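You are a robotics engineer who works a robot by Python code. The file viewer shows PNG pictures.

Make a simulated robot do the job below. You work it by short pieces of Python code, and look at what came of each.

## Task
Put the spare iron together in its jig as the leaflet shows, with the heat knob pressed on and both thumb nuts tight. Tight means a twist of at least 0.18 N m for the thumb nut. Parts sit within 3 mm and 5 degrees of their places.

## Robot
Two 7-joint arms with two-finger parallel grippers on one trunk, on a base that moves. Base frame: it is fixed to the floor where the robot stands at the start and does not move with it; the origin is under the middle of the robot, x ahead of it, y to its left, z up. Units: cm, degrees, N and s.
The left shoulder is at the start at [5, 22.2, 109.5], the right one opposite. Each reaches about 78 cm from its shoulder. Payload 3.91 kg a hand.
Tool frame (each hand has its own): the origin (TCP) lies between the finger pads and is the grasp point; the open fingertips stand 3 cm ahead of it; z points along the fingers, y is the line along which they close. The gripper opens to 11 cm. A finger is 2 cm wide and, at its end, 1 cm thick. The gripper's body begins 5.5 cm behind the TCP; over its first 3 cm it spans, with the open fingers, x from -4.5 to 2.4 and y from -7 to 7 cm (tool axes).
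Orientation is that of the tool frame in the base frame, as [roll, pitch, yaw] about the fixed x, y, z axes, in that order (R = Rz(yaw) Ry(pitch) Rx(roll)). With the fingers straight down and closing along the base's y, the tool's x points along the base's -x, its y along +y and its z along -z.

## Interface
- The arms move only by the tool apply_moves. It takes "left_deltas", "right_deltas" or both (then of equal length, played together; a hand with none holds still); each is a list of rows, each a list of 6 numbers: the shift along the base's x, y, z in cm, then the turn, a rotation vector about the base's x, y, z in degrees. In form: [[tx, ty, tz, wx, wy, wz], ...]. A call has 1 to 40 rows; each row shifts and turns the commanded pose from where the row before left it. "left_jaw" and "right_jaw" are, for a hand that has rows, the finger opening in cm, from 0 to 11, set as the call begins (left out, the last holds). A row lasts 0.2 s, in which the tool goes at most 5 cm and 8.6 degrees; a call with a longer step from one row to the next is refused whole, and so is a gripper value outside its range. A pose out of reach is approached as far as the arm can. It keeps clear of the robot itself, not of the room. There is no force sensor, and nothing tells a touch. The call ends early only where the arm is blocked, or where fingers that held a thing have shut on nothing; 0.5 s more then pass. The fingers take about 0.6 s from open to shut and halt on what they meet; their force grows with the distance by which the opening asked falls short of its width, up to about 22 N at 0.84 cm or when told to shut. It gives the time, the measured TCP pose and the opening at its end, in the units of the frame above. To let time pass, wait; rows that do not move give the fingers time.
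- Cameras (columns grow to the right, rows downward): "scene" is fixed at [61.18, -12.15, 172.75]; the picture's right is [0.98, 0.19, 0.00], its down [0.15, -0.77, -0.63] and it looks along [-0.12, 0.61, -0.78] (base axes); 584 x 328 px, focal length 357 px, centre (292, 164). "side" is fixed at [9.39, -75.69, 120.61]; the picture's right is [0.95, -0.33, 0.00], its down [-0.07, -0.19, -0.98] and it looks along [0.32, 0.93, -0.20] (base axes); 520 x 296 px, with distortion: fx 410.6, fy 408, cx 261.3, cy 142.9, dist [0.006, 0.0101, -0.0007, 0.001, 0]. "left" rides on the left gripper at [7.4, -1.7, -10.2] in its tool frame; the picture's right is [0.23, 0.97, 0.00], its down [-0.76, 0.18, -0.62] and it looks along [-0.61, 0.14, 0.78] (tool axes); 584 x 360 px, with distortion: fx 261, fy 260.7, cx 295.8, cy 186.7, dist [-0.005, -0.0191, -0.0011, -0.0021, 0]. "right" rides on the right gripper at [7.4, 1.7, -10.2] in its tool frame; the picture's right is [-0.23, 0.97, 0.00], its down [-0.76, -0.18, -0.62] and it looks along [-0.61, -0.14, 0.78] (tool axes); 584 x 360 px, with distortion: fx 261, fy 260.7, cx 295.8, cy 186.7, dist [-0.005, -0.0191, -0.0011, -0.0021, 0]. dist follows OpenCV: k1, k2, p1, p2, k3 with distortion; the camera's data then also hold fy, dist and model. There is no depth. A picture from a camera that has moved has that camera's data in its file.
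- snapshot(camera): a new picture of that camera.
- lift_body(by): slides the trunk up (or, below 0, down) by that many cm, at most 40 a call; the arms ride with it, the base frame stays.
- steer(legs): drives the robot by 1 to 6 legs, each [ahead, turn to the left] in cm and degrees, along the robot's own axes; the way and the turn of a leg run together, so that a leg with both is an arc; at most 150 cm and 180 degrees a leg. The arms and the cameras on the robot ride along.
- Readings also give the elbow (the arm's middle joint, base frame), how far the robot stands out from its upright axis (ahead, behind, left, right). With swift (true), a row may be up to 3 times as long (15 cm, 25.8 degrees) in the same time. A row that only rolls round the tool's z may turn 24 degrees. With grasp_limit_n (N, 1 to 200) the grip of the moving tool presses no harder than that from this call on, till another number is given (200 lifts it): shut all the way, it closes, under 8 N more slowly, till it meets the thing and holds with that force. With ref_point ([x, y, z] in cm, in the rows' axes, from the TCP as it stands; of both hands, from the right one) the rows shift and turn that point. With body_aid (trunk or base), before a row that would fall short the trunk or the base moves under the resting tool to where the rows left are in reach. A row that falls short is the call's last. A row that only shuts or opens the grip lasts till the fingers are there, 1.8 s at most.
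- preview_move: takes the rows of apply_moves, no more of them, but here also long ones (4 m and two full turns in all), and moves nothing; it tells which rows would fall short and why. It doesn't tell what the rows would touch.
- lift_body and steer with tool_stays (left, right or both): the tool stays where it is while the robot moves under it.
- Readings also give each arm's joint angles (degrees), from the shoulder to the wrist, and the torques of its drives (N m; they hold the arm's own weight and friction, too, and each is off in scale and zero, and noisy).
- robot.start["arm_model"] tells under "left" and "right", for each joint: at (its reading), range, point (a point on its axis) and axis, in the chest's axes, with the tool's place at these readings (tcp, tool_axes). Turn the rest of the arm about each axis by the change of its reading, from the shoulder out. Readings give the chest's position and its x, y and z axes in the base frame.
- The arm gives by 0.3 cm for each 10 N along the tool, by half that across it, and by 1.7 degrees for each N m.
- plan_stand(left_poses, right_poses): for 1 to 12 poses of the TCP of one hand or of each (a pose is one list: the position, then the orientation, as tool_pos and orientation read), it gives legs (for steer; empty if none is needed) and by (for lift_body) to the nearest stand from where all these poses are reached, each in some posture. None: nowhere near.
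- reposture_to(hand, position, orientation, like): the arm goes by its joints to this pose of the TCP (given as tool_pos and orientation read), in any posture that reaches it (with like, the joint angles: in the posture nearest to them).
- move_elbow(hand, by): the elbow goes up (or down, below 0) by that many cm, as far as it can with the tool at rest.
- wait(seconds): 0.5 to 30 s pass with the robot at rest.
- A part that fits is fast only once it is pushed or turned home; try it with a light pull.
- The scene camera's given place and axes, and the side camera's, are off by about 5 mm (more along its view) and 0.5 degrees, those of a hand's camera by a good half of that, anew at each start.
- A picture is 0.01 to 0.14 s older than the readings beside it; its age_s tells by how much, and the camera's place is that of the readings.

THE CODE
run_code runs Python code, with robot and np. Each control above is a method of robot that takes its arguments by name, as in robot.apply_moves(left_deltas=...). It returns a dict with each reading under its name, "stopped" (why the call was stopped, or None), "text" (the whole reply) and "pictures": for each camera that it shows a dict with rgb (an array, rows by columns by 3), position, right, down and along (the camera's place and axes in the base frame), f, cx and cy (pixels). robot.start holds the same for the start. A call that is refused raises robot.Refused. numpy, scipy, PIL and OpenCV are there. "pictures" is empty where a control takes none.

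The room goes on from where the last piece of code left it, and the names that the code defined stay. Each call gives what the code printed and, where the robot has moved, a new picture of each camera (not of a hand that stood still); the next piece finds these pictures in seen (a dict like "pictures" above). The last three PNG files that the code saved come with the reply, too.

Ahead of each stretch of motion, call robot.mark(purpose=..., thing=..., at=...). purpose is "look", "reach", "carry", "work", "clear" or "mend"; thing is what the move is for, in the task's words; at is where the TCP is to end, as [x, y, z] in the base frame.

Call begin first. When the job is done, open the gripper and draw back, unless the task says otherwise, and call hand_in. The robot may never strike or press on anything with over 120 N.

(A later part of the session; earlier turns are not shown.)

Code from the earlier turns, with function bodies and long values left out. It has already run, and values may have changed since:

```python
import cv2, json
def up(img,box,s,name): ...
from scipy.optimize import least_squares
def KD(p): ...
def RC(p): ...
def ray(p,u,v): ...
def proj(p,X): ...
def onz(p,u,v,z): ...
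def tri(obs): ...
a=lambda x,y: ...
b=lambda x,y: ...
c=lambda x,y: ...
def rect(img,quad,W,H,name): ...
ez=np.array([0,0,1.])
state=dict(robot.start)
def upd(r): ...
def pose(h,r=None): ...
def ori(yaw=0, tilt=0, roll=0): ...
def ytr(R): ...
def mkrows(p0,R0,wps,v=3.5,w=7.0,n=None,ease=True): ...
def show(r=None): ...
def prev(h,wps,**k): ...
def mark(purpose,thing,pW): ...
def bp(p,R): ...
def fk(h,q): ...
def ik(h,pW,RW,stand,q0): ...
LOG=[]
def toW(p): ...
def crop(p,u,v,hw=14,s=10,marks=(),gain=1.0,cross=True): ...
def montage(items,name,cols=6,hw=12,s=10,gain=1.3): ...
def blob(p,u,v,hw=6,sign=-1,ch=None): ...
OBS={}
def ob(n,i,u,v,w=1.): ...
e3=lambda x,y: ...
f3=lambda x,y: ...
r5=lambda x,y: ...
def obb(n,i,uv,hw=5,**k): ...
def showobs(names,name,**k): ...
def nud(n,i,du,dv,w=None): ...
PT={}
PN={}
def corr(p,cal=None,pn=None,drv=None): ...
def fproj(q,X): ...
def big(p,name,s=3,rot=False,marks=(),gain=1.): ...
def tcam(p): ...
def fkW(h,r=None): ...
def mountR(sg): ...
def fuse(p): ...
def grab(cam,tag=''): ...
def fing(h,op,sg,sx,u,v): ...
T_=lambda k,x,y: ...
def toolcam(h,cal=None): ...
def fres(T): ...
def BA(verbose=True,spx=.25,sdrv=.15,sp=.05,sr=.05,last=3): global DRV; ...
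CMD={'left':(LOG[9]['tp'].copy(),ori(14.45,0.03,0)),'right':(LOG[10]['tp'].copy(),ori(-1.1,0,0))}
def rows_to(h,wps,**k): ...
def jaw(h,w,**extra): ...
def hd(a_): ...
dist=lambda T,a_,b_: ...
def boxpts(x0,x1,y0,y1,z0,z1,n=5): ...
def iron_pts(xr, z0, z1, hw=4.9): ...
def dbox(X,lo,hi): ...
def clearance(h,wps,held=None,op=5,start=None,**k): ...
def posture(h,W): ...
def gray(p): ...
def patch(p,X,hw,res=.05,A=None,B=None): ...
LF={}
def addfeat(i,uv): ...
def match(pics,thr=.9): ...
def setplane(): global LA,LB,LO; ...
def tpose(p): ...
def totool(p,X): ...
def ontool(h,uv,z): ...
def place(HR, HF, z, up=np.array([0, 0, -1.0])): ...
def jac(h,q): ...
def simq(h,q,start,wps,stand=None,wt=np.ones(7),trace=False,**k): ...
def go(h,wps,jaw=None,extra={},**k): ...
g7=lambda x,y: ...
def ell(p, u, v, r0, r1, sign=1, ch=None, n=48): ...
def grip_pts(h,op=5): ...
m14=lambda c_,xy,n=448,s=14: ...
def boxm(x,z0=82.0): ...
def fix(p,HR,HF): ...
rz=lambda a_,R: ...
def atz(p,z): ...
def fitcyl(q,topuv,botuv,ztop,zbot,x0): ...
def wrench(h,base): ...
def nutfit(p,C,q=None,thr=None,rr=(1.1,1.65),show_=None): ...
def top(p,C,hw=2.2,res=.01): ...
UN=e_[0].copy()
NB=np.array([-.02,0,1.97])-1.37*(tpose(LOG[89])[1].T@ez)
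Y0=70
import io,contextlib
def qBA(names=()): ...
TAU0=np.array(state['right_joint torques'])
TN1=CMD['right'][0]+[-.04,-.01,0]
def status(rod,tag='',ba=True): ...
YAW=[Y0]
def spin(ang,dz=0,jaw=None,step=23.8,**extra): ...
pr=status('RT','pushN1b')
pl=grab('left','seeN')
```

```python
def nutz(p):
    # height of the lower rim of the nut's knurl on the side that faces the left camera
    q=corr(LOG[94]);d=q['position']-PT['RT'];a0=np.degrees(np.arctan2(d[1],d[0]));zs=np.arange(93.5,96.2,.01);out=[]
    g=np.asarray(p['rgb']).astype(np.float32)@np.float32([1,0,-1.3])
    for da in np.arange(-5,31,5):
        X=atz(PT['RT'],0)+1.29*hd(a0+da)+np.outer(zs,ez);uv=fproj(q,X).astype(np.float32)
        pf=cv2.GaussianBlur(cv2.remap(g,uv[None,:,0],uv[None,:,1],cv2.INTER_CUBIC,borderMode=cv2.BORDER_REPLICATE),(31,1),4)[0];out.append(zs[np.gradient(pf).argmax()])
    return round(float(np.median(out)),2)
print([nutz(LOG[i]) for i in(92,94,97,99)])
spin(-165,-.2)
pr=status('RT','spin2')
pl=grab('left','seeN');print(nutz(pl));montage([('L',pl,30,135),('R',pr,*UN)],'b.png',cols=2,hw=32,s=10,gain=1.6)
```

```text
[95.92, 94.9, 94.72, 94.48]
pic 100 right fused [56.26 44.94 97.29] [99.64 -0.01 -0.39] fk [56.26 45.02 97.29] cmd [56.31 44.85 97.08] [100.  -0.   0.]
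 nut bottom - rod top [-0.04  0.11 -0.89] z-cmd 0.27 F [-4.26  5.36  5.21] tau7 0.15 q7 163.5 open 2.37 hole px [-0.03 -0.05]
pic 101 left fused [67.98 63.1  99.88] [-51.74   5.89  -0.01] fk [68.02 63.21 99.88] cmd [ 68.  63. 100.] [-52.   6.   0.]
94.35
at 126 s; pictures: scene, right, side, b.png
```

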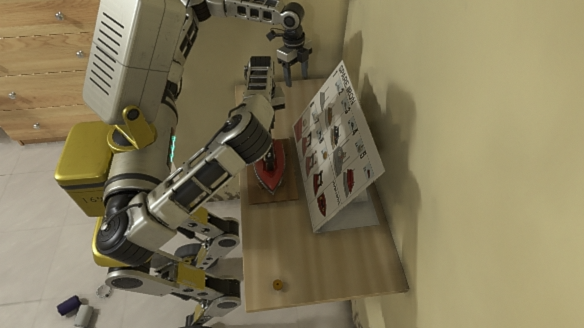

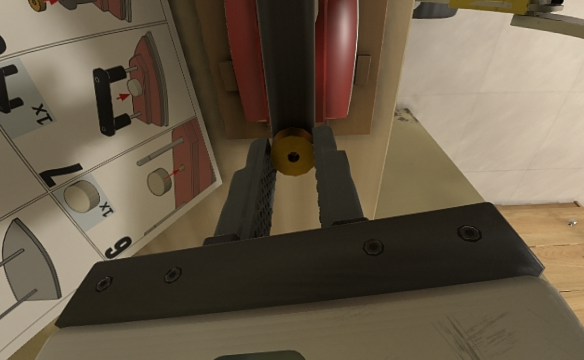

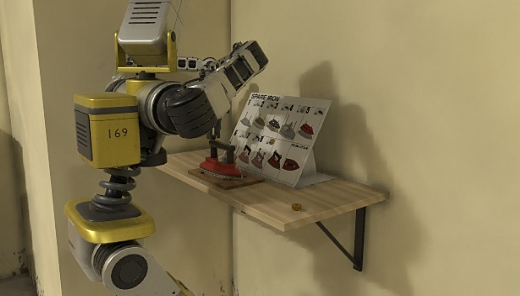

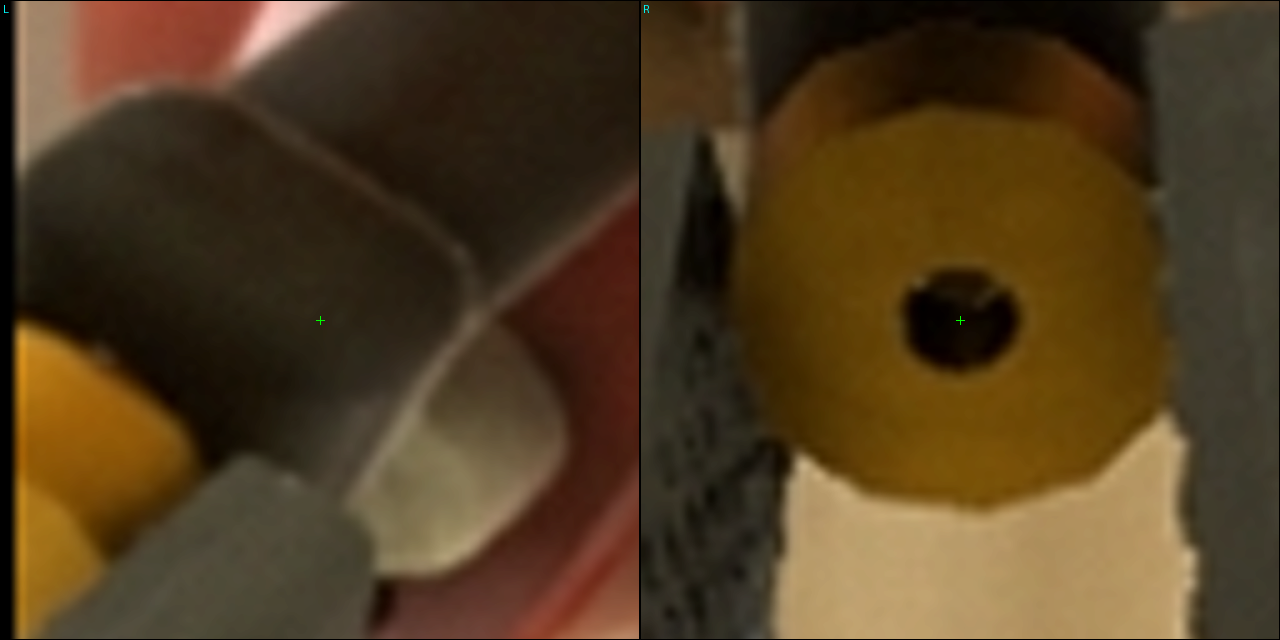

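```python
show()
mark('work','thumb nut',CMD['right'][0])
jaw('right',3.6)
pl=grab('left','seeN');print(nutz(pl))
spin(330,+.05)
show();TAU0=np.array(state['right_joint torques'])
pr=status('RT','back1')
pl=grab('left','seeN');print(nutz(pl));montage([('L',pl,30,135),('R',pr,*UN)],'b.png',cols=2,hw=32,s=10,gain=1.6)
print(nutfit(pr,atz(PT['RT'],95.37))[1])
```

```text
t 126.0 stopped None
left [67.98 63.   99.9 ] [-51.8   5.9  -0.1] open 6.54 elbow [ 39.5   73.69 119.44] 
   q [-43.1, 118.2, 44.3, 92.5, 113.0, -81.8, -29.2] tau [10.97, 6.73, 5.44, -2.24, 0.06, 0.0, -0.05]
right [56.28 44.89 97.21] [99.8 -0.  -0.4] open 2.37 elbow [ 50.98  16.92 120.79] 
   q [116.5, -22.3, -103.8, 68.5, -58.1, 78.4, 163.5] tau [9.89, 4.86, 3.98, -1.51, 0.07, 0.53, 0.15]
opening 3.55 None
pic 102 left fused [68.   63.09 99.91] [-51.74   5.87  -0.01] fk [68.05 63.19 99.95] cmd [ 68.  63. 100.] [-52.   6.   0.]
94.35
t 129.8 stopped None
left [68.  63.  99.9] [-51.8   5.9  -0.2] open 6.54 elbow [ 39.5   73.69 119.44] 
   q [-43.0, 118.2, 44.3, 92.5, 113.0, -81.8, -29.2] tau [10.52, 6.5, 5.54, -2.13, 0.04, 0.01, -0.03]
right [56.25 45.   97.04] [70.2 -0.1 -0.4] open 3.55 elbow [ 53.84  16.06 113.84] 
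   q [98.5, -21.1, -85.2, 68.4, -83.5, 94.7, -161.3] tau [12.54, 2.17, 6.62, -0.51, -0.11, -0.04, 0.22]
pic 103 right fused [56.27 44.95 97.09] [70.2  -0.21 -0.32] fk [56.25 44.98 97.13] cmd [56.31 44.85 97.13] [70. -0.  0.]
 nut bottom - rod top [-0.04 -0.02 -1.18] z-cmd -0.07 F [-0. -0. -0.] tau7 0.22 q7 -161.3 open 3.55 hole px [0.28 3.03]
pic 104 left fused [68.01 63.09 99.89] [-51.74   5.87  -0.01] fk [68.05 63.19 99.94] cmd [ 68.  63. 100.] [-52.   6.   0.]
94.36
(12, np.float64(17.87), array([-0.04, -0.03,  1.23, 18.24]))
at 130 s; pictures: scene, right, side, b.png
```

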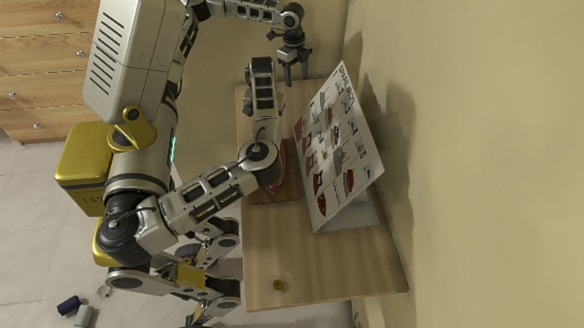

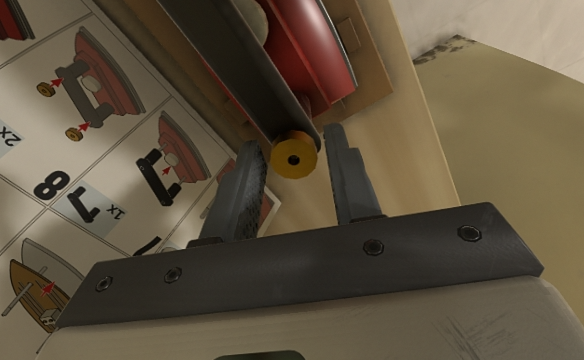

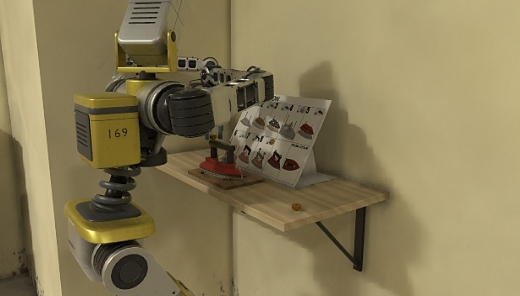

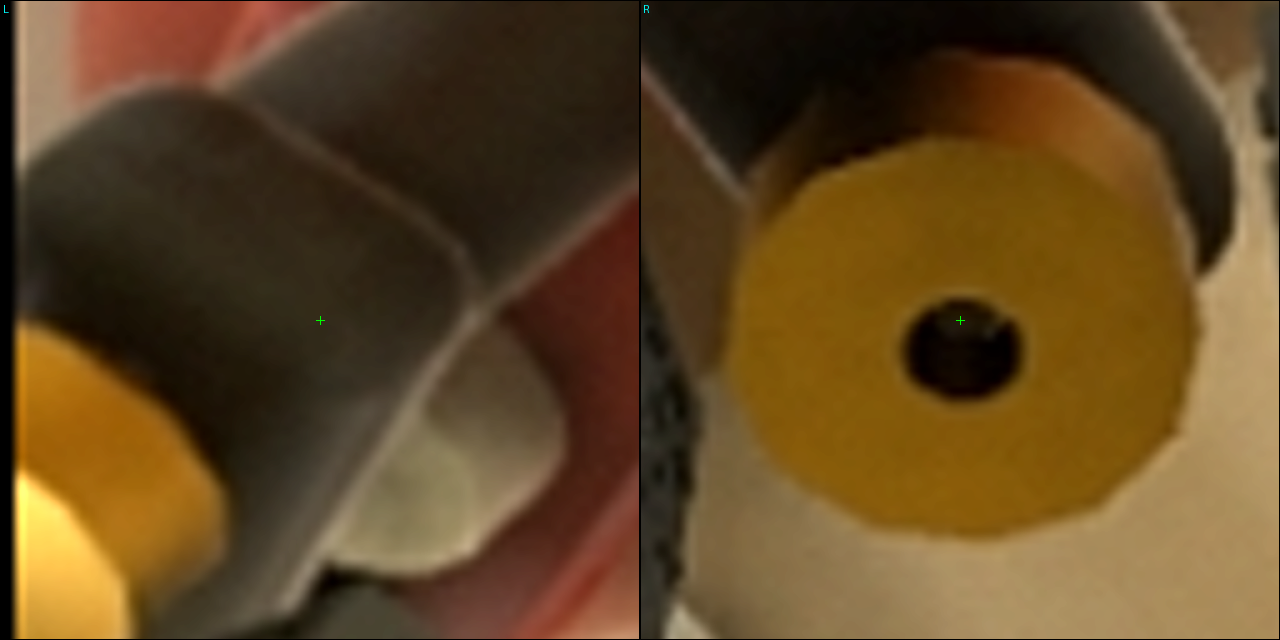

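```python
def nutang(p,z=None):
    # flats' angle relative to the tool (0 = square in the fingers; + = nut lags behind a clockwise turn)
    t,R=tpose(p);uv=ell(p,*blob(p,*UN,10,ch=[1,0,-1]),3,9,ch=[1,0,-1])[0];C=onz(corr(p),*uv,z or 95.2)
    q=corr(p);yw_=ytr(R)[0];an=np.radians(yw_+np.arange(-62,63,1.));rs=np.arange(1.1,1.5,.005)
    X=C+np.stack([np.outer(np.cos(an),rs),np.outer(np.sin(an),rs),np.zeros((len(an),len(rs)))],2)
    uv=fproj(q,X.reshape(-1,3)).reshape(len(an),len(rs),2).astype(np.float32);im=np.asarray(p['rgb']).astype(np.float32)
    pf=cv2.GaussianBlur(cv2.remap(im,uv[...,0],uv[...,1],cv2.INTER_CUBIC),(31,1),4);r_=rs[np.linalg.norm(np.gradient(pf,axis=1),axis=2).argmax(1)]
    pts=np.stack([r_*np.cos(an),r_*np.sin(an)],1);best=None
    for a0 in range(0,30,5):
        def f(x):
            A=np.radians(x[3]+np.arange(12)*30);return np.concatenate([((pts-x[:2])@np.array([np.cos(A),np.sin(A)])).max(1)-x[2],x[:2]*.5])
        r=least_squares(f,[0,0,1.27,a0],loss='cauchy',f_scale=.01)
        if best is None or r.cost<best.cost: best=r
    return round((best.x[3]-yw_+15)%30-15,1),round(best.x[3]%30,1)
print([nutang(LOG[i],z) for i,z in[(89,83.34),(93,95.9),(96,95.75),(98,95.5),(100,95.37),(103,95.37)]])
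jaw('right',0,grasp_limit_n=12)
pg=status('RT','grip2');print(nutang(pg,95.37))
spin(-270,-.18)
pr=status('RT','spin3');print(nutang(pr))
pl=grab('left','seeN');print(nutz(pl));montage([('L',pl,30,135),('R',pg,*UN),('R',pr,*UN)],'b.png',cols=3,hw=32,s=9,gain=1.6);show()
```

```text
[(np.float64(0.2), np.float64(20.2)), (np.float64(-0.1), np.float64(9.7)), (np.float64(1.0), np.float64(26.2)), (np.float64(0.9), np.float64(26.1)), (np.float64(7.9), np.float64(17.6)), (np.float64(8.0), np.float64(18.1))]
opening 2.53 None
pic 105 right fused [56.27 44.96 97.09] [70.24 -0.2  -0.36] fk [56.25 44.98 97.13] cmd [56.31 44.85 97.13] [70. -0.  0.]
 nut bottom - rod top [-0.01  0.01 -1.12] z-cmd -0.01 F [ 0.19 -0.83  1.36] tau7 0.12 q7 -161.4 open 2.53 hole px [0.16 2.93]
(np.float64(7.8), np.float64(18.1))
pic 106 right fused [56.25 44.96 97.02] [159.85  -0.04  -0.29] fk [56.29 44.96 96.96] cmd [56.31 44.85 96.95] [160.  -0.   0.]
 nut bottom - rod top [-0.07  0.07 -1.22] z-cmd 0.07 F [-4.51 -1.34  2.06] tau7 0.19 q7 106.4 open 2.39 hole px [0.01 3.01]
(np.float64(-8.8), np.float64(1.0))
pic 107 left fused [68.01 63.1  99.89] [-51.74   5.88  -0.02] fk [68.06 63.21 99.93] cmd [ 68.  63. 100.] [-52.   6.   0.]
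94.92
t 133.9 stopped None
left [68.   63.01 99.89] [-51.8   5.9  -0.2] open 6.54 elbow [ 39.5   73.69 119.44] 
   q [-43.0, 118.2, 44.3, 92.5, 113.0, -81.8, -29.2] tau [10.72, 6.59, 5.42, -2.03, 0.04, 0.0, -0.05]
right [56.32 44.97 97.02] [159.8  -0.1  -0.3] open 2.39 elbow [ 52.45  16.24 118.32] 
   q [110.0, -21.0, -97.6, 68.9, -67.3, 83.2, 106.4] tau [11.39, 3.72, 6.18, -2.6, -0.01, 0.15, 0.19]
at 134 s; pictures: scene, right, side, b.png
```

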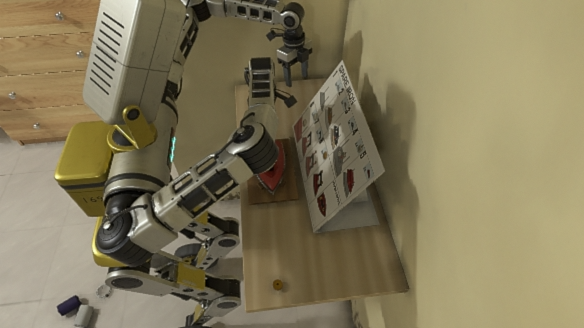

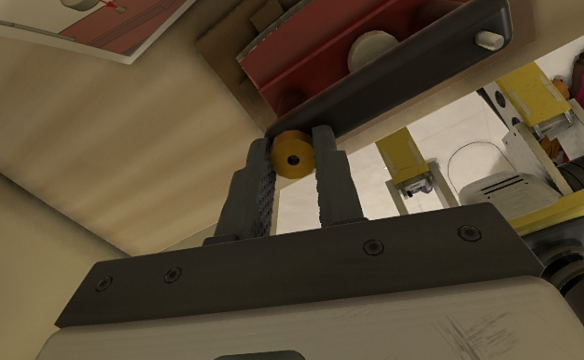

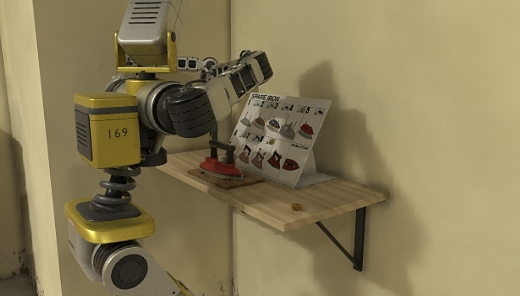

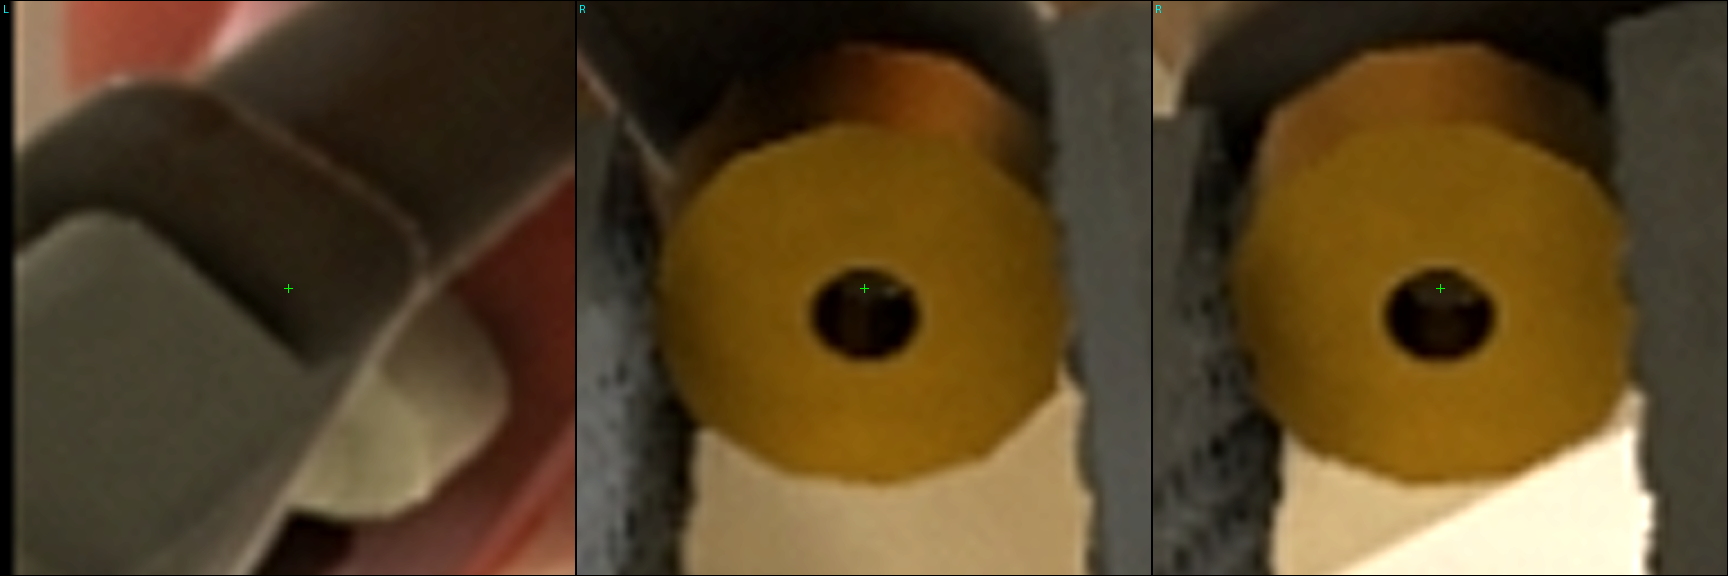

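```python
jaw('right',3.6)
spin(270,+.07)
TAU0=np.array(state['right_joint torques'])
pr=status('RT','back2');print(nutang(pr))
pl=grab('left','seeN');print(nutz(pl));montage([('L',LOG[104],30,135),('L',pl,30,135),('R',pr,*UN)],'b.png',cols=3,hw=32,s=9,gain=1.6)
```

```text
opening 3.57 None
pic 108 right fused [56.35 44.9  97.11] [70.02 -0.16  0.14] fk [56.37 44.9  97.15] cmd [56.31 44.85 97.02] [70. -0.  0.]
 nut bottom - rod top [ 0.02 -0.07 -1.11] z-cmd 0.11 F [-0. -0. -0.] tau7 0.12 q7 -161.3 open 3.57 hole px [1.2  2.51]
(np.float64(-8.5), np.float64(1.5))
pic 109 left fused [68.01 63.09 99.89] [-51.74   5.87  -0.01] fk [68.05 63.19 99.94] cmd [ 68.  63. 100.] [-52.   6.   0.]
94.29
at 137 s; pictures: scene, right, side, b.png
```

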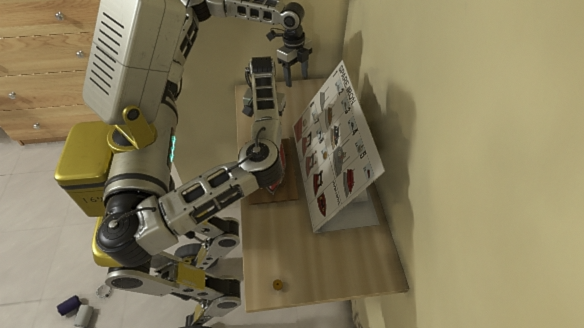

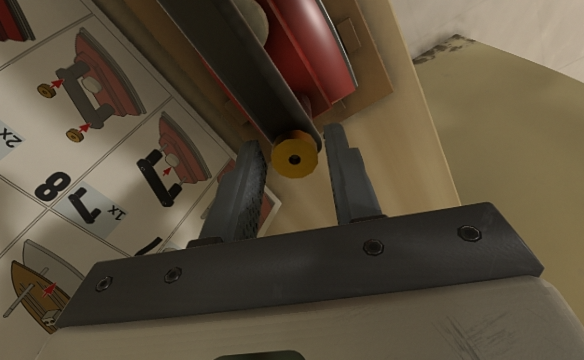

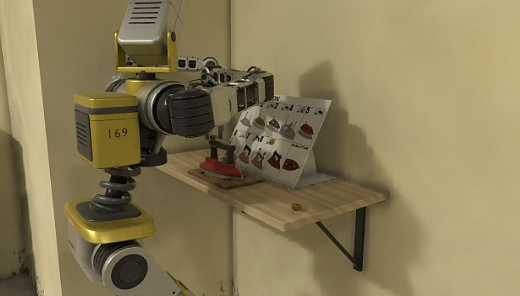

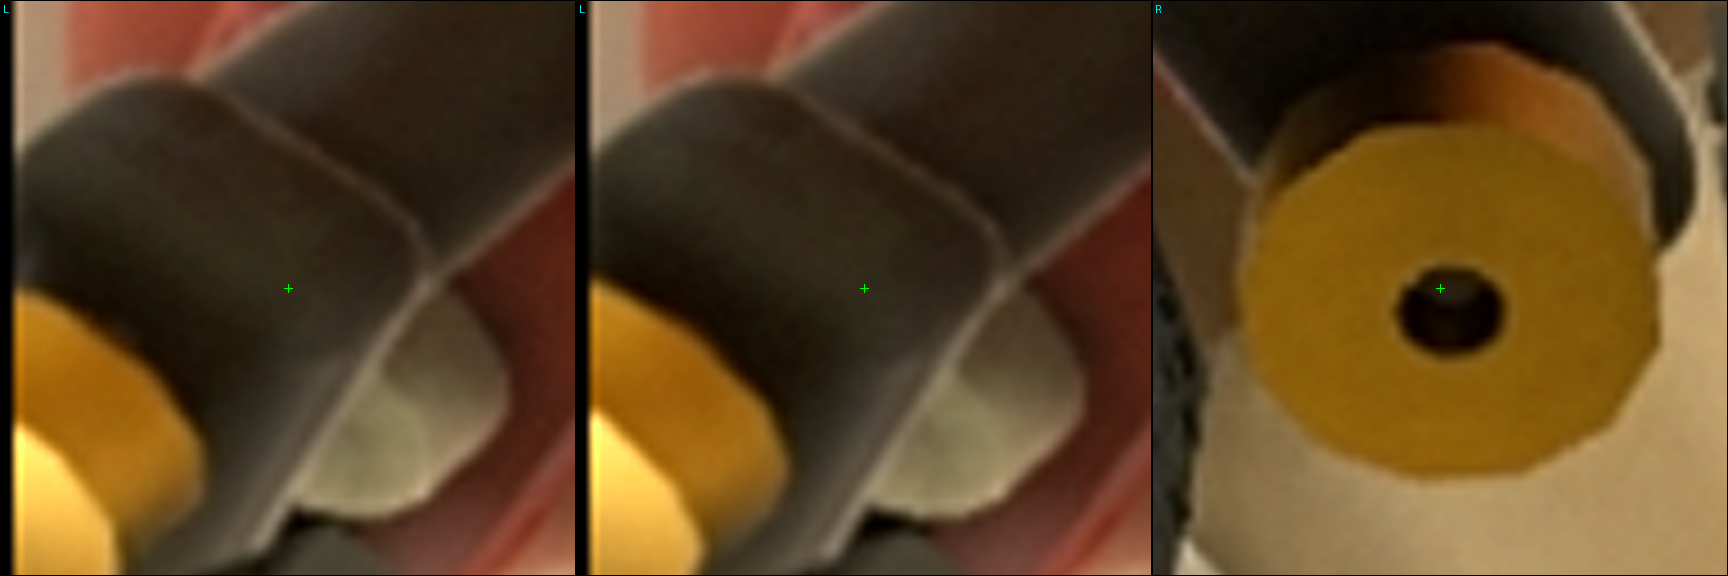

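```python
def stroke(rod,ang=-330,feed=-.11,lim=12):
    jaw('right',0,grasp_limit_n=lim)
    r=spin(ang,feed);p=status(rod,'spin');a_=nutang(p);print(' nutang',a_,'tau',state['right_joint torques'])
    return p,a_[0],bool(r['stopped']) or abs(state['right_joint torques'][6]-.14)>.12
def rewind(rod,a_,dz=0.02,Ymax=76):
    global TAU0
    jaw('right',3.6)
    tgt=YAW[0]+a_;tgt+=30*np.floor((Ymax-tgt)/30)
    spin(tgt-YAW[0],dz);TAU0=np.array(state['right_joint torques'])
    p=status(rod,'back');print(' nutang',nutang(p),'yaw',YAW)
    return p
ims=[]
for k in range(2):
    p,a_,tight=stroke('RT',-255-YAW[0]);ims.append(('end',p,*UN))
    if tight: break
    p=rewind('RT',a_);pl=grab('left','seeN');print('NUTZ',nutz(pl));ims.append(('L',pl,30,135))
montage(ims,'b.png',cols=4,hw=32,s=7,gain=1.6)
```

```text
opening 2.37 None
pic 110 right fused [56.33 44.91 97.01] [105.22  -0.28  -0.37] fk [56.36 44.9  97.02] cmd [56.31 44.85 96.91] [105.  -0.   0.]
 nut bottom - rod top [-0.    0.01 -1.17] z-cmd 0.16 F [-5.35  0.73  0.47] tau7 0.12 q7 159.3 open 2.36 hole px [0.24 2.71]
 nutang (np.float64(-7.2), np.float64(8.1)) tau [11.12, 4.39, 6.35, -2.92, 0.23, 0.0, 0.12]
opening 3.57 None
pic 111 right fused [56.35 44.88 97.01] [68.04 -0.2   0.17] fk [56.36 44.87 97.  ] cmd [56.31 44.85 96.93] [67.8 -0.   0. ]
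 nut bottom - rod top [-0.01 -0.09 -1.21] z-cmd 0.1 F [-0. -0. -0.] tau7 0.06 q7 -159.3 open 3.57 hole px [0.34 2.87]
 nutang (np.float64(-0.9), np.float64(7.1)) yaw [np.float64(67.80000000000001)]
pic 112 left fused [68.01 63.09 99.89] [-51.74   5.87  -0.01] fk [68.05 63.19 99.94] cmd [ 68.  63. 100.] [-52.   6.   0.]
NUTZ 94.21
opening 2.44 None
pic 113 right fused [56.25 44.89 96.86] [105.09  -0.21  -0.36] fk [56.32 44.92 96.9 ] cmd [56.31 44.85 96.82] [105.  -0.   0.]
 nut bottom - rod top [-0.05  0.06 -1.3 ] z-cmd 0.12 F [-5.36  1.42 -0.8 ] tau7 0.22 q7 159.5 open 2.36 hole px [0.34 2.85]
 nutang (np.float64(7.5), np.float64(22.7)) tau [11.8, 4.7, 6.12, -2.51, 0.04, -0.07, 0.22]
opening 3.58 None
pic 114 right fused [56.27 44.9  96.86] [52.56 -0.48 -0.05] fk [56.31 44.93 96.85] cmd [56.31 44.85 96.84] [52.5 -0.   0. ]
 nut bottom - rod top [-0.03 -0.09 -1.39] z-cmd 0.01 F [-0. -0. -0.] tau7 0.12 q7 -144.0 open 3.58 hole px [0.52 3.19]
 nutang (np.float64(0.8), np.float64(23.3)) yaw [np.float64(52.5)]
pic 115 left fused [68.01 63.09 99.9 ] [-51.74   5.87  -0.01] fk [68.05 63.19 99.94] cmd [ 68.  63. 100.] [-52.   6.   0.]
NUTZ 94.13
at 153 s; pictures: scene, right, side, b.png
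```

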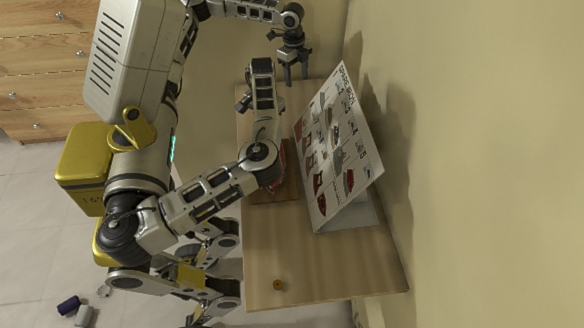

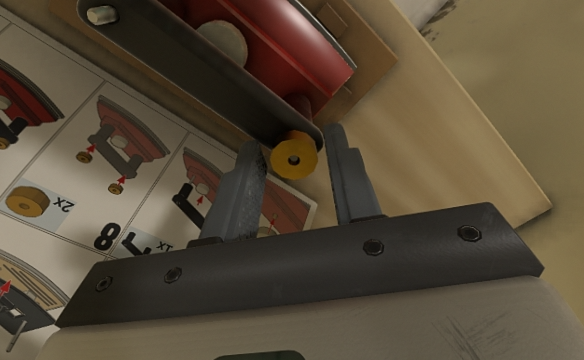

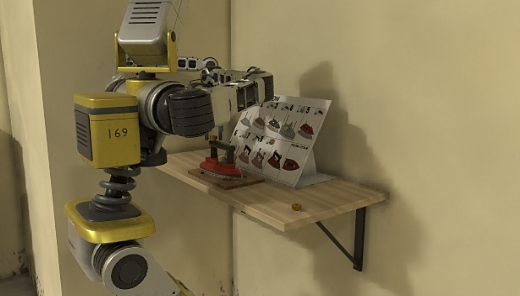

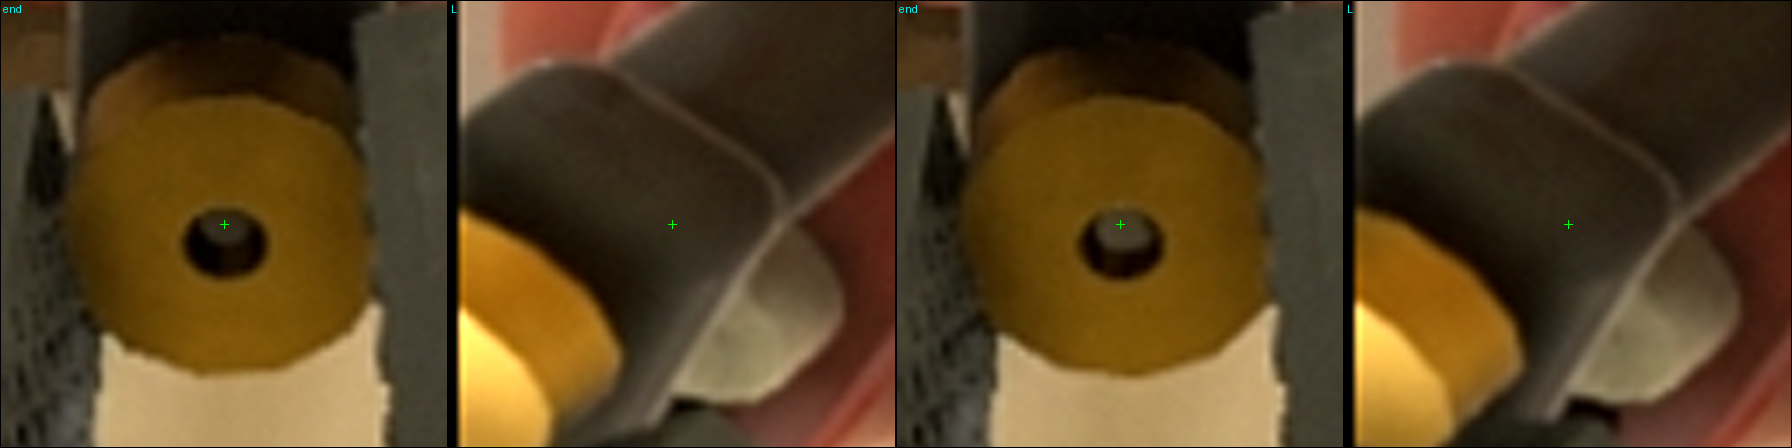

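```python
go('right',[(CMD['right'][0]+[0,0,.16],CMD['right'][1])],n=1)
ims=[]
p,a_,tight=stroke('RT',-255-YAW[0],-.1);ims.append(('end',p,*UN))
pl=grab('left','seeN');print('NUTZ',nutz(pl));ims.append(('L',pl,30,135))
if not tight:
    p=rewind('RT',a_);pl=grab('left','seeN');print('NUTZ',nutz(pl));ims.append(('L',pl,30,135))
montage(ims,'b.png',cols=4,hw=32,s=7,gain=1.6)
```

```text
opening 2.45 None
pic 116 right fused [56.3  44.98 96.9 ] [105.01  -0.14  -0.15] fk [56.34 44.96 96.93] cmd [56.31 44.85 96.9 ] [105.  -0.   0.]
 nut bottom - rod top [ 0.01  0.01 -1.28] z-cmd 0.06 F [-4.43  0.54  2.06] tau7 0.22 q7 159.7 open 2.44 hole px [0.1 1.2]
 nutang (np.float64(0.1), np.float64(15.1)) tau [11.09, 3.41, 5.58, -2.3, 0.12, -0.1, 0.22]
pic 117 left fused [67.99 63.08 99.88] [-51.74   5.86  -0.01] fk [68.02 63.19 99.88] cmd [ 68.  63. 100.] [-52.   6.   0.]
NUTZ 94.03
opening 3.57 None
pic 118 right fused [56.36 44.95 96.9 ] [75.25 -0.32 -0.06] fk [56.27 44.93 96.88] cmd [56.31 44.85 96.92] [75.1 -0.   0. ]
 nut bottom - rod top [ 0.01 -0.03 -1.33] z-cmd -0.01 F [-0. -0. -0.] tau7 0.1 q7 -166.6 open 3.57 hole px [0.29 1.93]
 nutang (np.float64(-0.4), np.float64(14.9)) yaw [np.float64(75.10000000000002)]
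pic 119 left fused [68.01 63.09 99.89] [-51.74   5.87  -0.01] fk [68.05 63.19 99.94] cmd [ 68.  63. 100.] [-52.   6.   0.]
NUTZ 94.04
at 162 s; pictures: scene, right, side, b.png
```

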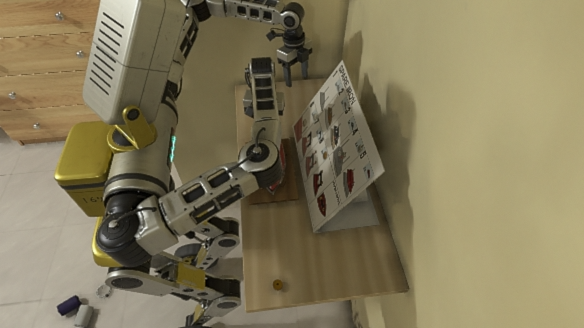

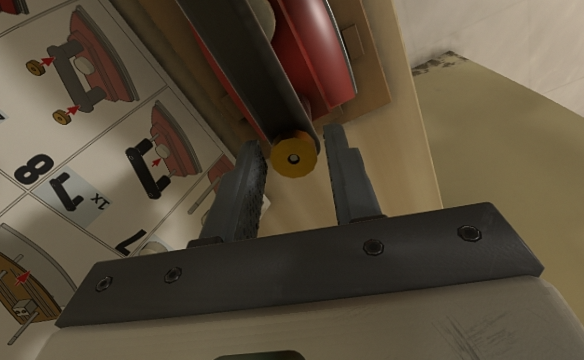

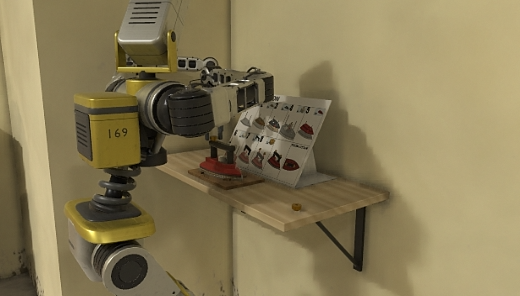

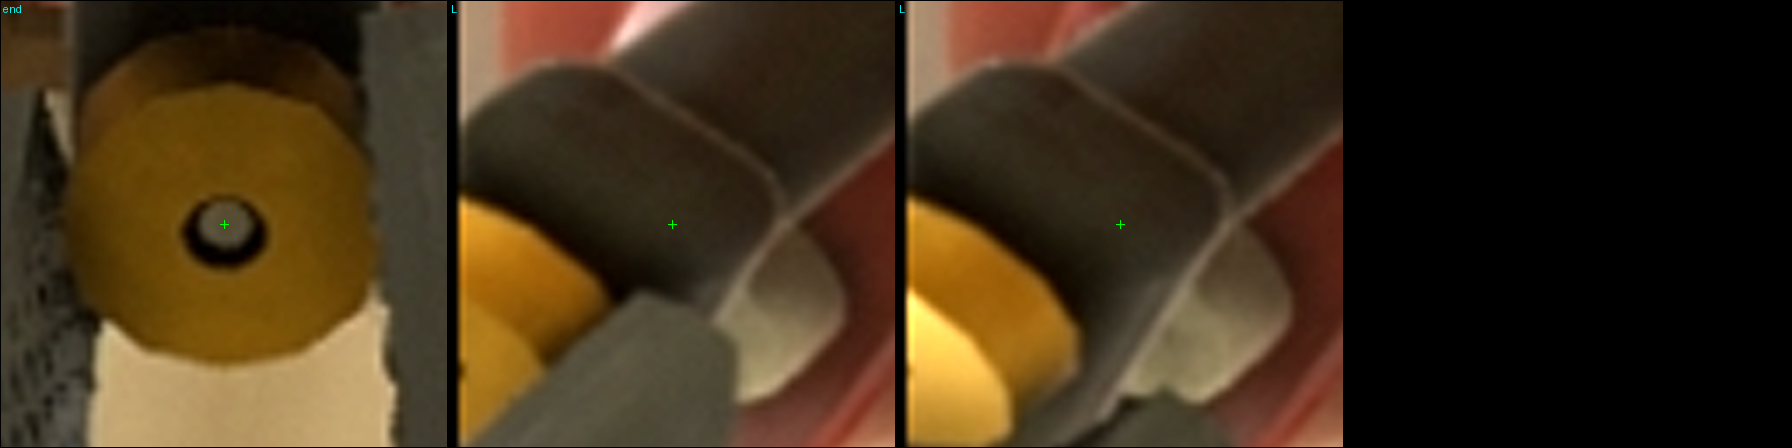

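```python
def tau7(): return state['right_joint torques'][6]
def finish(rod,step=-66,feed=-.015):
    last=0
    while YAW[0]+step>-258:
        r=spin(step,feed);p=status(rod,'fin');a_=nutang(p,95.05);print('   yaw',round(YAW[0],1),'meas',round(ytr(p['tR'])[0],2),'nutang',a_,'TAU7',tau7())
        if r['stopped'] or abs(tau7()-.14)>.13 or abs(a_[0]-last)>5: return p,a_[0],True
        last=a_[0]
    return p,a_[0],False
jaw('right',0,grasp_limit_n=12)
p,a_,tight=finish('RT')
pl=grab('left','seeN');print('NUTZ',nutz(pl));montage([('end',p,*UN),('L',pl,30,135)],'b.png',cols=2,hw=32,s=9,gain=1.6)
```

```text
opening 2.48 None
pic 120 right fused [56.32 44.93 96.82] [ 9.21 -0.23 -0.04] fk [56.28 44.98 96.84] cmd [56.31 44.85 96.91] [ 9.1 -0.   0. ]
 nut bottom - rod top [ 0.02 -0.02 -1.42] z-cmd -0.08 F [-0.43  2.05  1.09] tau7 0.23 q7 -100.6 open 2.38 hole px [0.25 2.1 ]
   yaw 9.1 meas 9.21 nutang (np.float64(6.8), np.float64(16.0)) TAU7 0.23
pic 121 left fused [67.98 63.07 99.87] [-51.74   5.87  -0.01] fk [67.99 63.15 99.87] cmd [ 68.  63. 100.] [-52.   6.   0.]
NUTZ 94.47
at 164 s; pictures: scene, right, side, b.png
```

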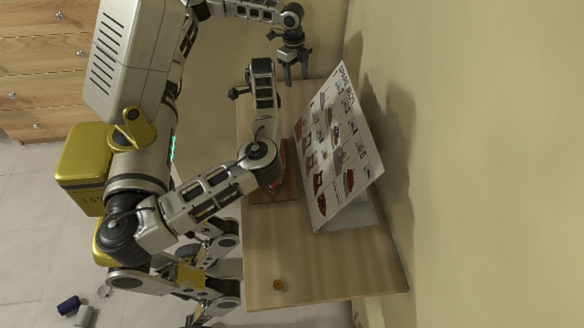

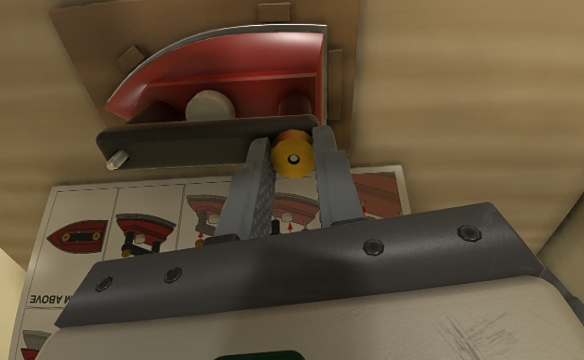

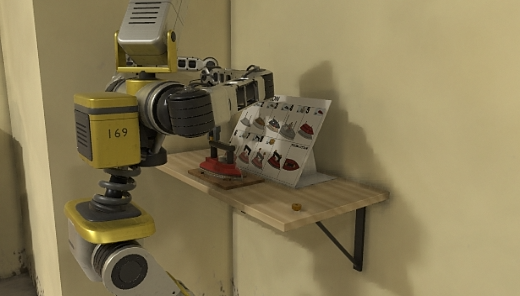

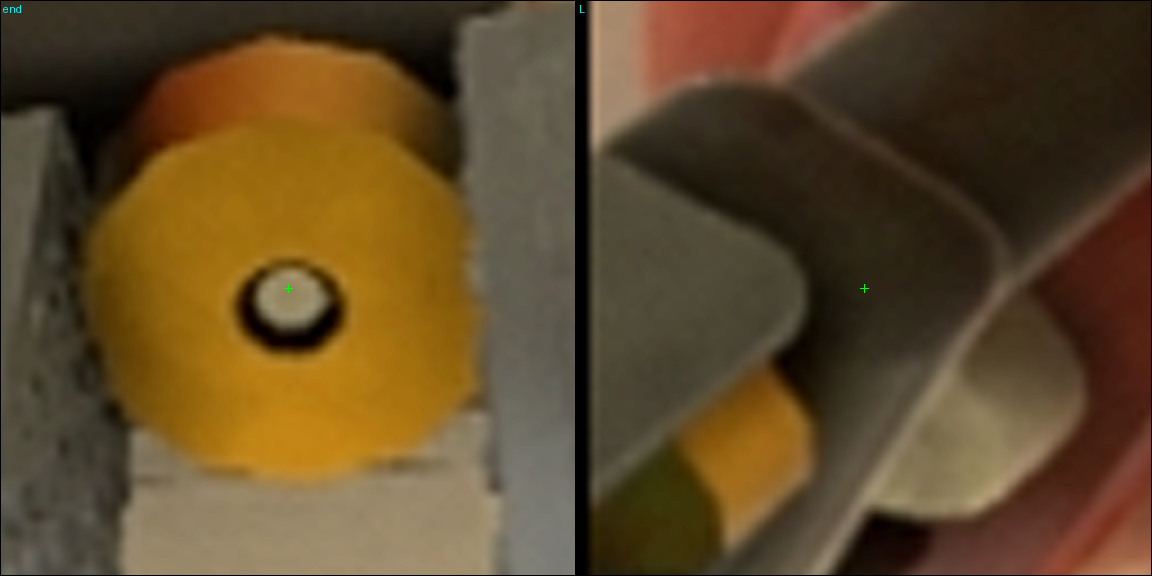

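```python
def finish(rod,last=0,step=-75,feed=-.012):
    while YAW[0]+step>-262:
        r=spin(step,feed);p=status(rod,'fin');a_=nutang(p,95.05);print('   yaw',round(YAW[0],1),'meas',round(ytr(p['tR'])[0],2),'nutang',a_,'TAU7',tau7())
        if r['stopped'] or abs(tau7()-.16)>.14 or abs((a_[0]-last+15)%30-15)>9: return p,a_[0],True
        last=a_[0]
    return p,a_[0],False
p,a_,tight=finish('RT',a_);print(tight)
pl=grab('left','seeN');print('NUTZ',nutz(pl));montage([('end',p,*UN),('L',pl,30,135)],'b.png',cols=2,hw=32,s=9,gain=1.6)
```

```text
pic 122 right fused [56.34 44.86 96.86] [-66.12  -0.24   0.1 ] fk [56.37 44.94 96.84] cmd [56.31 44.85 96.89] [-65.9  -0.    0. ]
 nut bottom - rod top [ 0.04 -0.02 -1.41] z-cmd -0.07 F [ 1.77  1.78 -0.22] tau7 0.19 q7 -25.6 open 2.47 hole px [0.   0.69]
   yaw -65.9 meas -66.12 nutang (np.float64(10.2), np.float64(4.1)) TAU7 0.19
pic 123 right fused [56.26 44.89 96.78] [-140.72   -0.18   -0.19] fk [56.31 44.95 96.82] cmd [56.31 44.85 96.88] [-140.9   -0.     0. ]
 nut bottom - rod top [-0.06 -0.03 -1.47] z-cmd -0.11 F [-3.38  0.34  1.73] tau7 0.24 q7 48.4 open 2.51 hole px [-0.16  1.03]
   yaw -140.9 meas -140.72 nutang (np.float64(-4.6), np.float64(4.7)) TAU7 0.24
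True
pic 124 left fused [68.   63.1  99.89] [-51.74   5.87  -0.02] fk [68.04 63.21 99.94] cmd [ 68.  63. 100.] [-52.   6.   0.]
NUTZ 94.04
at 167 s; pictures: scene, right, side, b.png
```

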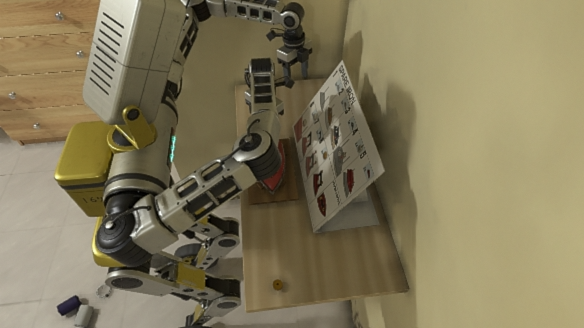

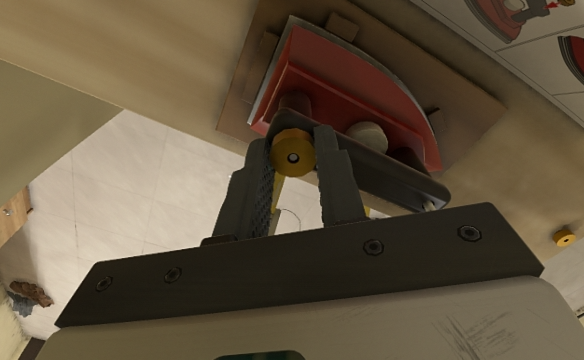

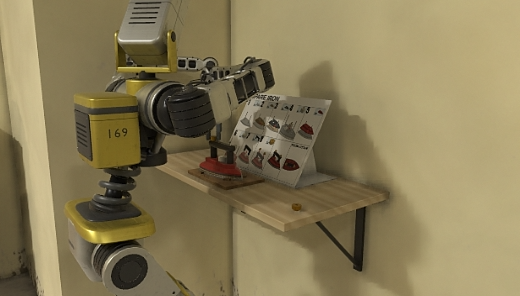

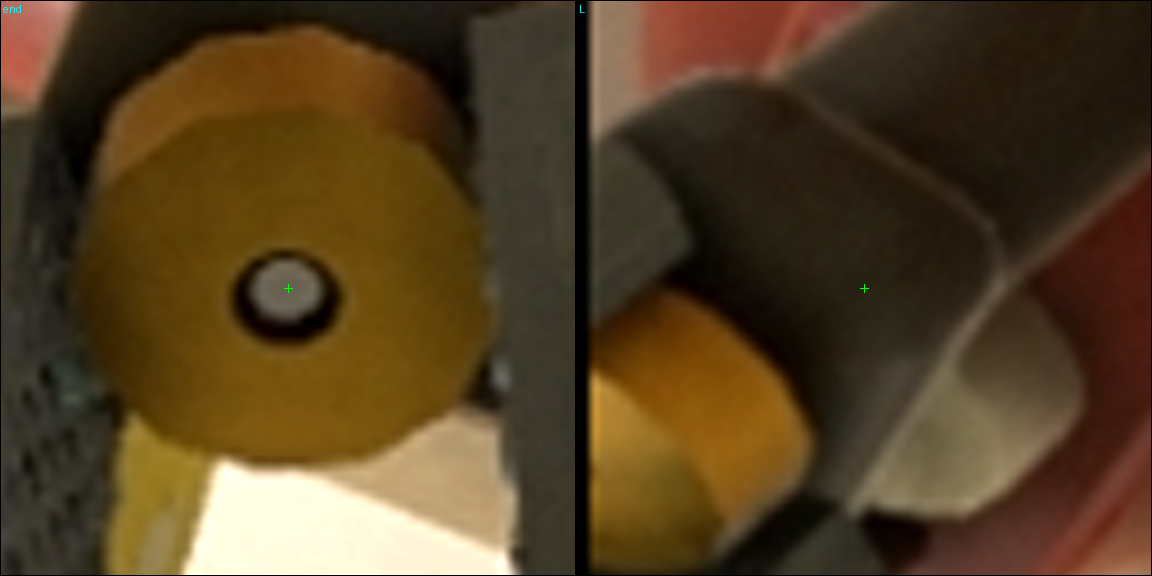

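```python
jaw('right',0,grasp_limit_n=200);print(tau7())
for k in range(3):
    r=spin(-10,0,step=5);p=status('RT','tight',ba=False);a_=nutang(p,95.05);print('   yaw',round(YAW[0],1),'meas',round(ytr(p['tR'])[0],2),'nutang',a_,'TAU7',tau7())
    if r['stopped'] or tau7()>.5: break
pl=grab('left','seeN');montage([('end',p,*UN),('L',pl,30,135)],'b.png',cols=2,hw=32,s=9,gain=1.6)
```

```text
opening 2.48 None
0.13
pic 125 right fused [56.3  44.92 96.86] [-150.75   -0.36   -0.08] fk [56.3  44.97 96.84] cmd [56.31 44.85 96.88] [-150.9   -0.     0. ]
 nut bottom - rod top [-0.    0.01 -1.39] z-cmd -0.03 F [-3.28  1.02 -2.87] tau7 0.16 q7 58.4 open 2.48 hole px [0.   1.26]
   yaw -150.9 meas -150.75 nutang (np.float64(4.7), np.float64(3.9)) TAU7 0.16
pic 126 right fused [56.31 44.91 96.88] [-161.1    -0.36   -0.18] fk [56.28 45.   96.85] cmd [56.31 44.85 96.88] [-160.9   -0.     0. ]
 nut bottom - rod top [-0.    0.   -1.36] z-cmd -0.01 F [-3.03  0.34 -3.46] tau7 0.15 q7 68.5 open 2.43 hole px [0.1  1.32]
   yaw -160.9 meas -161.1 nutang (np.float64(-14.9), np.float64(4.0)) TAU7 0.15
pic 127 right fused [56.34 44.92 96.87] [-170.46   -0.41   -0.08] fk [56.34 44.99 96.89] cmd [56.31 44.85 96.88] [-170.9   -0.     0. ]
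 nut bottom - rod top [ 0.03  0.01 -1.37] z-cmd -0.01 F [-3.83 -0.35 -2.54] tau7 0.42 q7 77.7 open 2.39 hole px [0.27 1.49]
   yaw -170.9 meas -170.46 nutang (np.float64(-7.6), np.float64(2.0)) TAU7 0.42
pic 128 left fused [68.02 63.1  99.89] [-51.73   5.87  -0.02] fk [68.06 63.2  99.93] cmd [ 68.  63. 100.] [-52.   6.   0.]
at 170 s; pictures: scene, right, side, b.png
```

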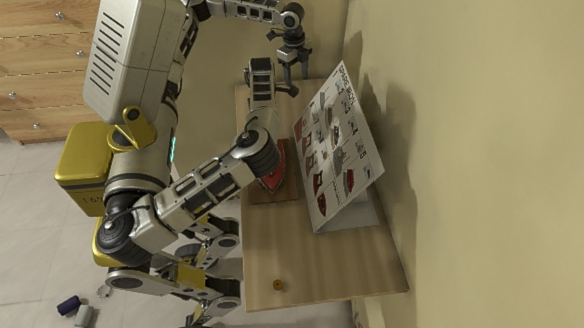

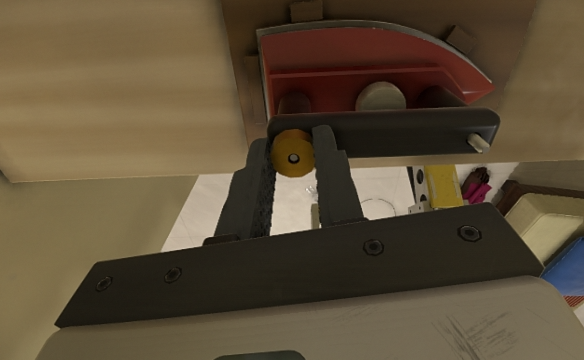

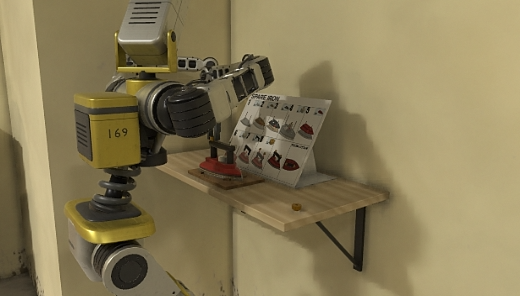

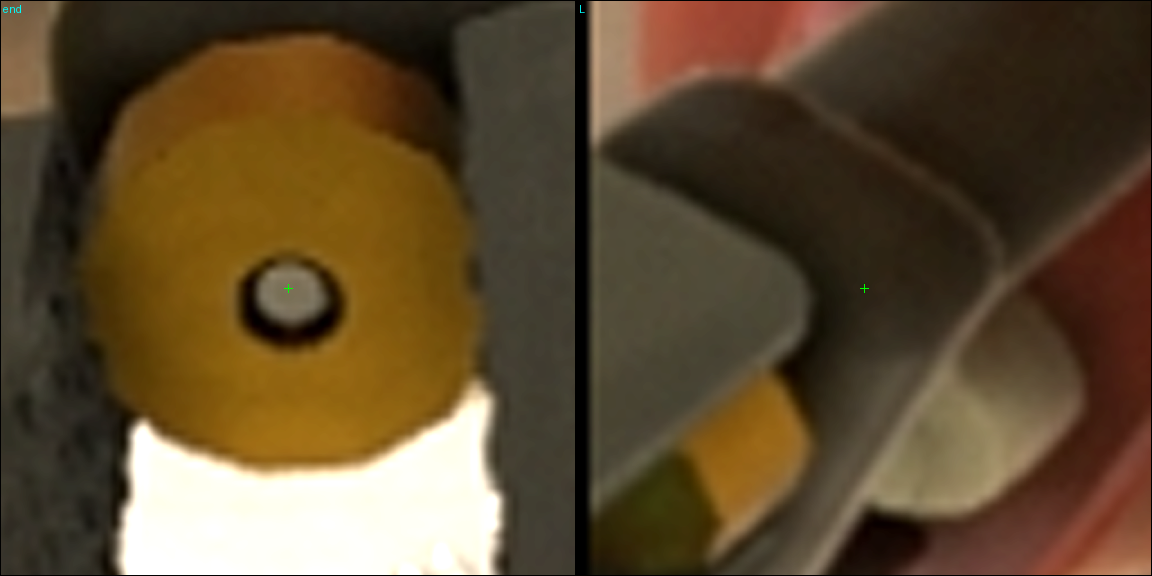

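```python
for k in range(2):
    r=spin(-4,0,step=2);p=status('RT','tight',ba=False);a_=nutang(p,95.05);print('   yaw',round(YAW[0],1),'meas',round(ytr(p['tR'])[0],2),'nutang',a_,'TAU7',tau7())
    if r['stopped'] or tau7()>.5: break
pl=grab('left','seeN');montage([('end',p,*UN),('L',pl,30,135)],'b.png',cols=2,hw=32,s=9,gain=1.6)
```

```text
pic 129 right fused [56.33 44.94 96.91] [-174.47   -0.29   -0.07] fk [56.32 44.97 96.87] cmd [56.31 44.85 96.88] [-174.9   -0.     0. ]
 nut bottom - rod top [ 0.02  0.03 -1.33] z-cmd 0.03 F [-3.8   0.24 -3.89] tau7 0.42 q7 81.6 open 2.35 hole px [0.15 1.34]
   yaw -174.9 meas -174.47 nutang (np.float64(-6.4), np.float64(29.1)) TAU7 0.42
pic 130 right fused [56.37 44.93 96.9 ] [-178.23   -0.49    0.04] fk [56.36 44.97 96.94] cmd [56.31 44.85 96.88] [-178.9   -0.     0. ]
 nut bottom - rod top [ 0.07  0.02 -1.34] z-cmd 0.02 F [-1.91  0.76 -0.17] tau7 0.49 q7 85.3 open 2.35 hole px [0.21 1.32]
   yaw -178.9 meas -178.23 nutang (np.float64(-5.2), np.float64(26.6)) TAU7 0.49
pic 131 left fused [68.01 63.08 99.85] [-51.74   5.86  -0.02] fk [68.02 63.15 99.85] cmd [ 68.  63. 100.] [-52.   6.   0.]
at 171 s; pictures: scene, right, side, b.png
```

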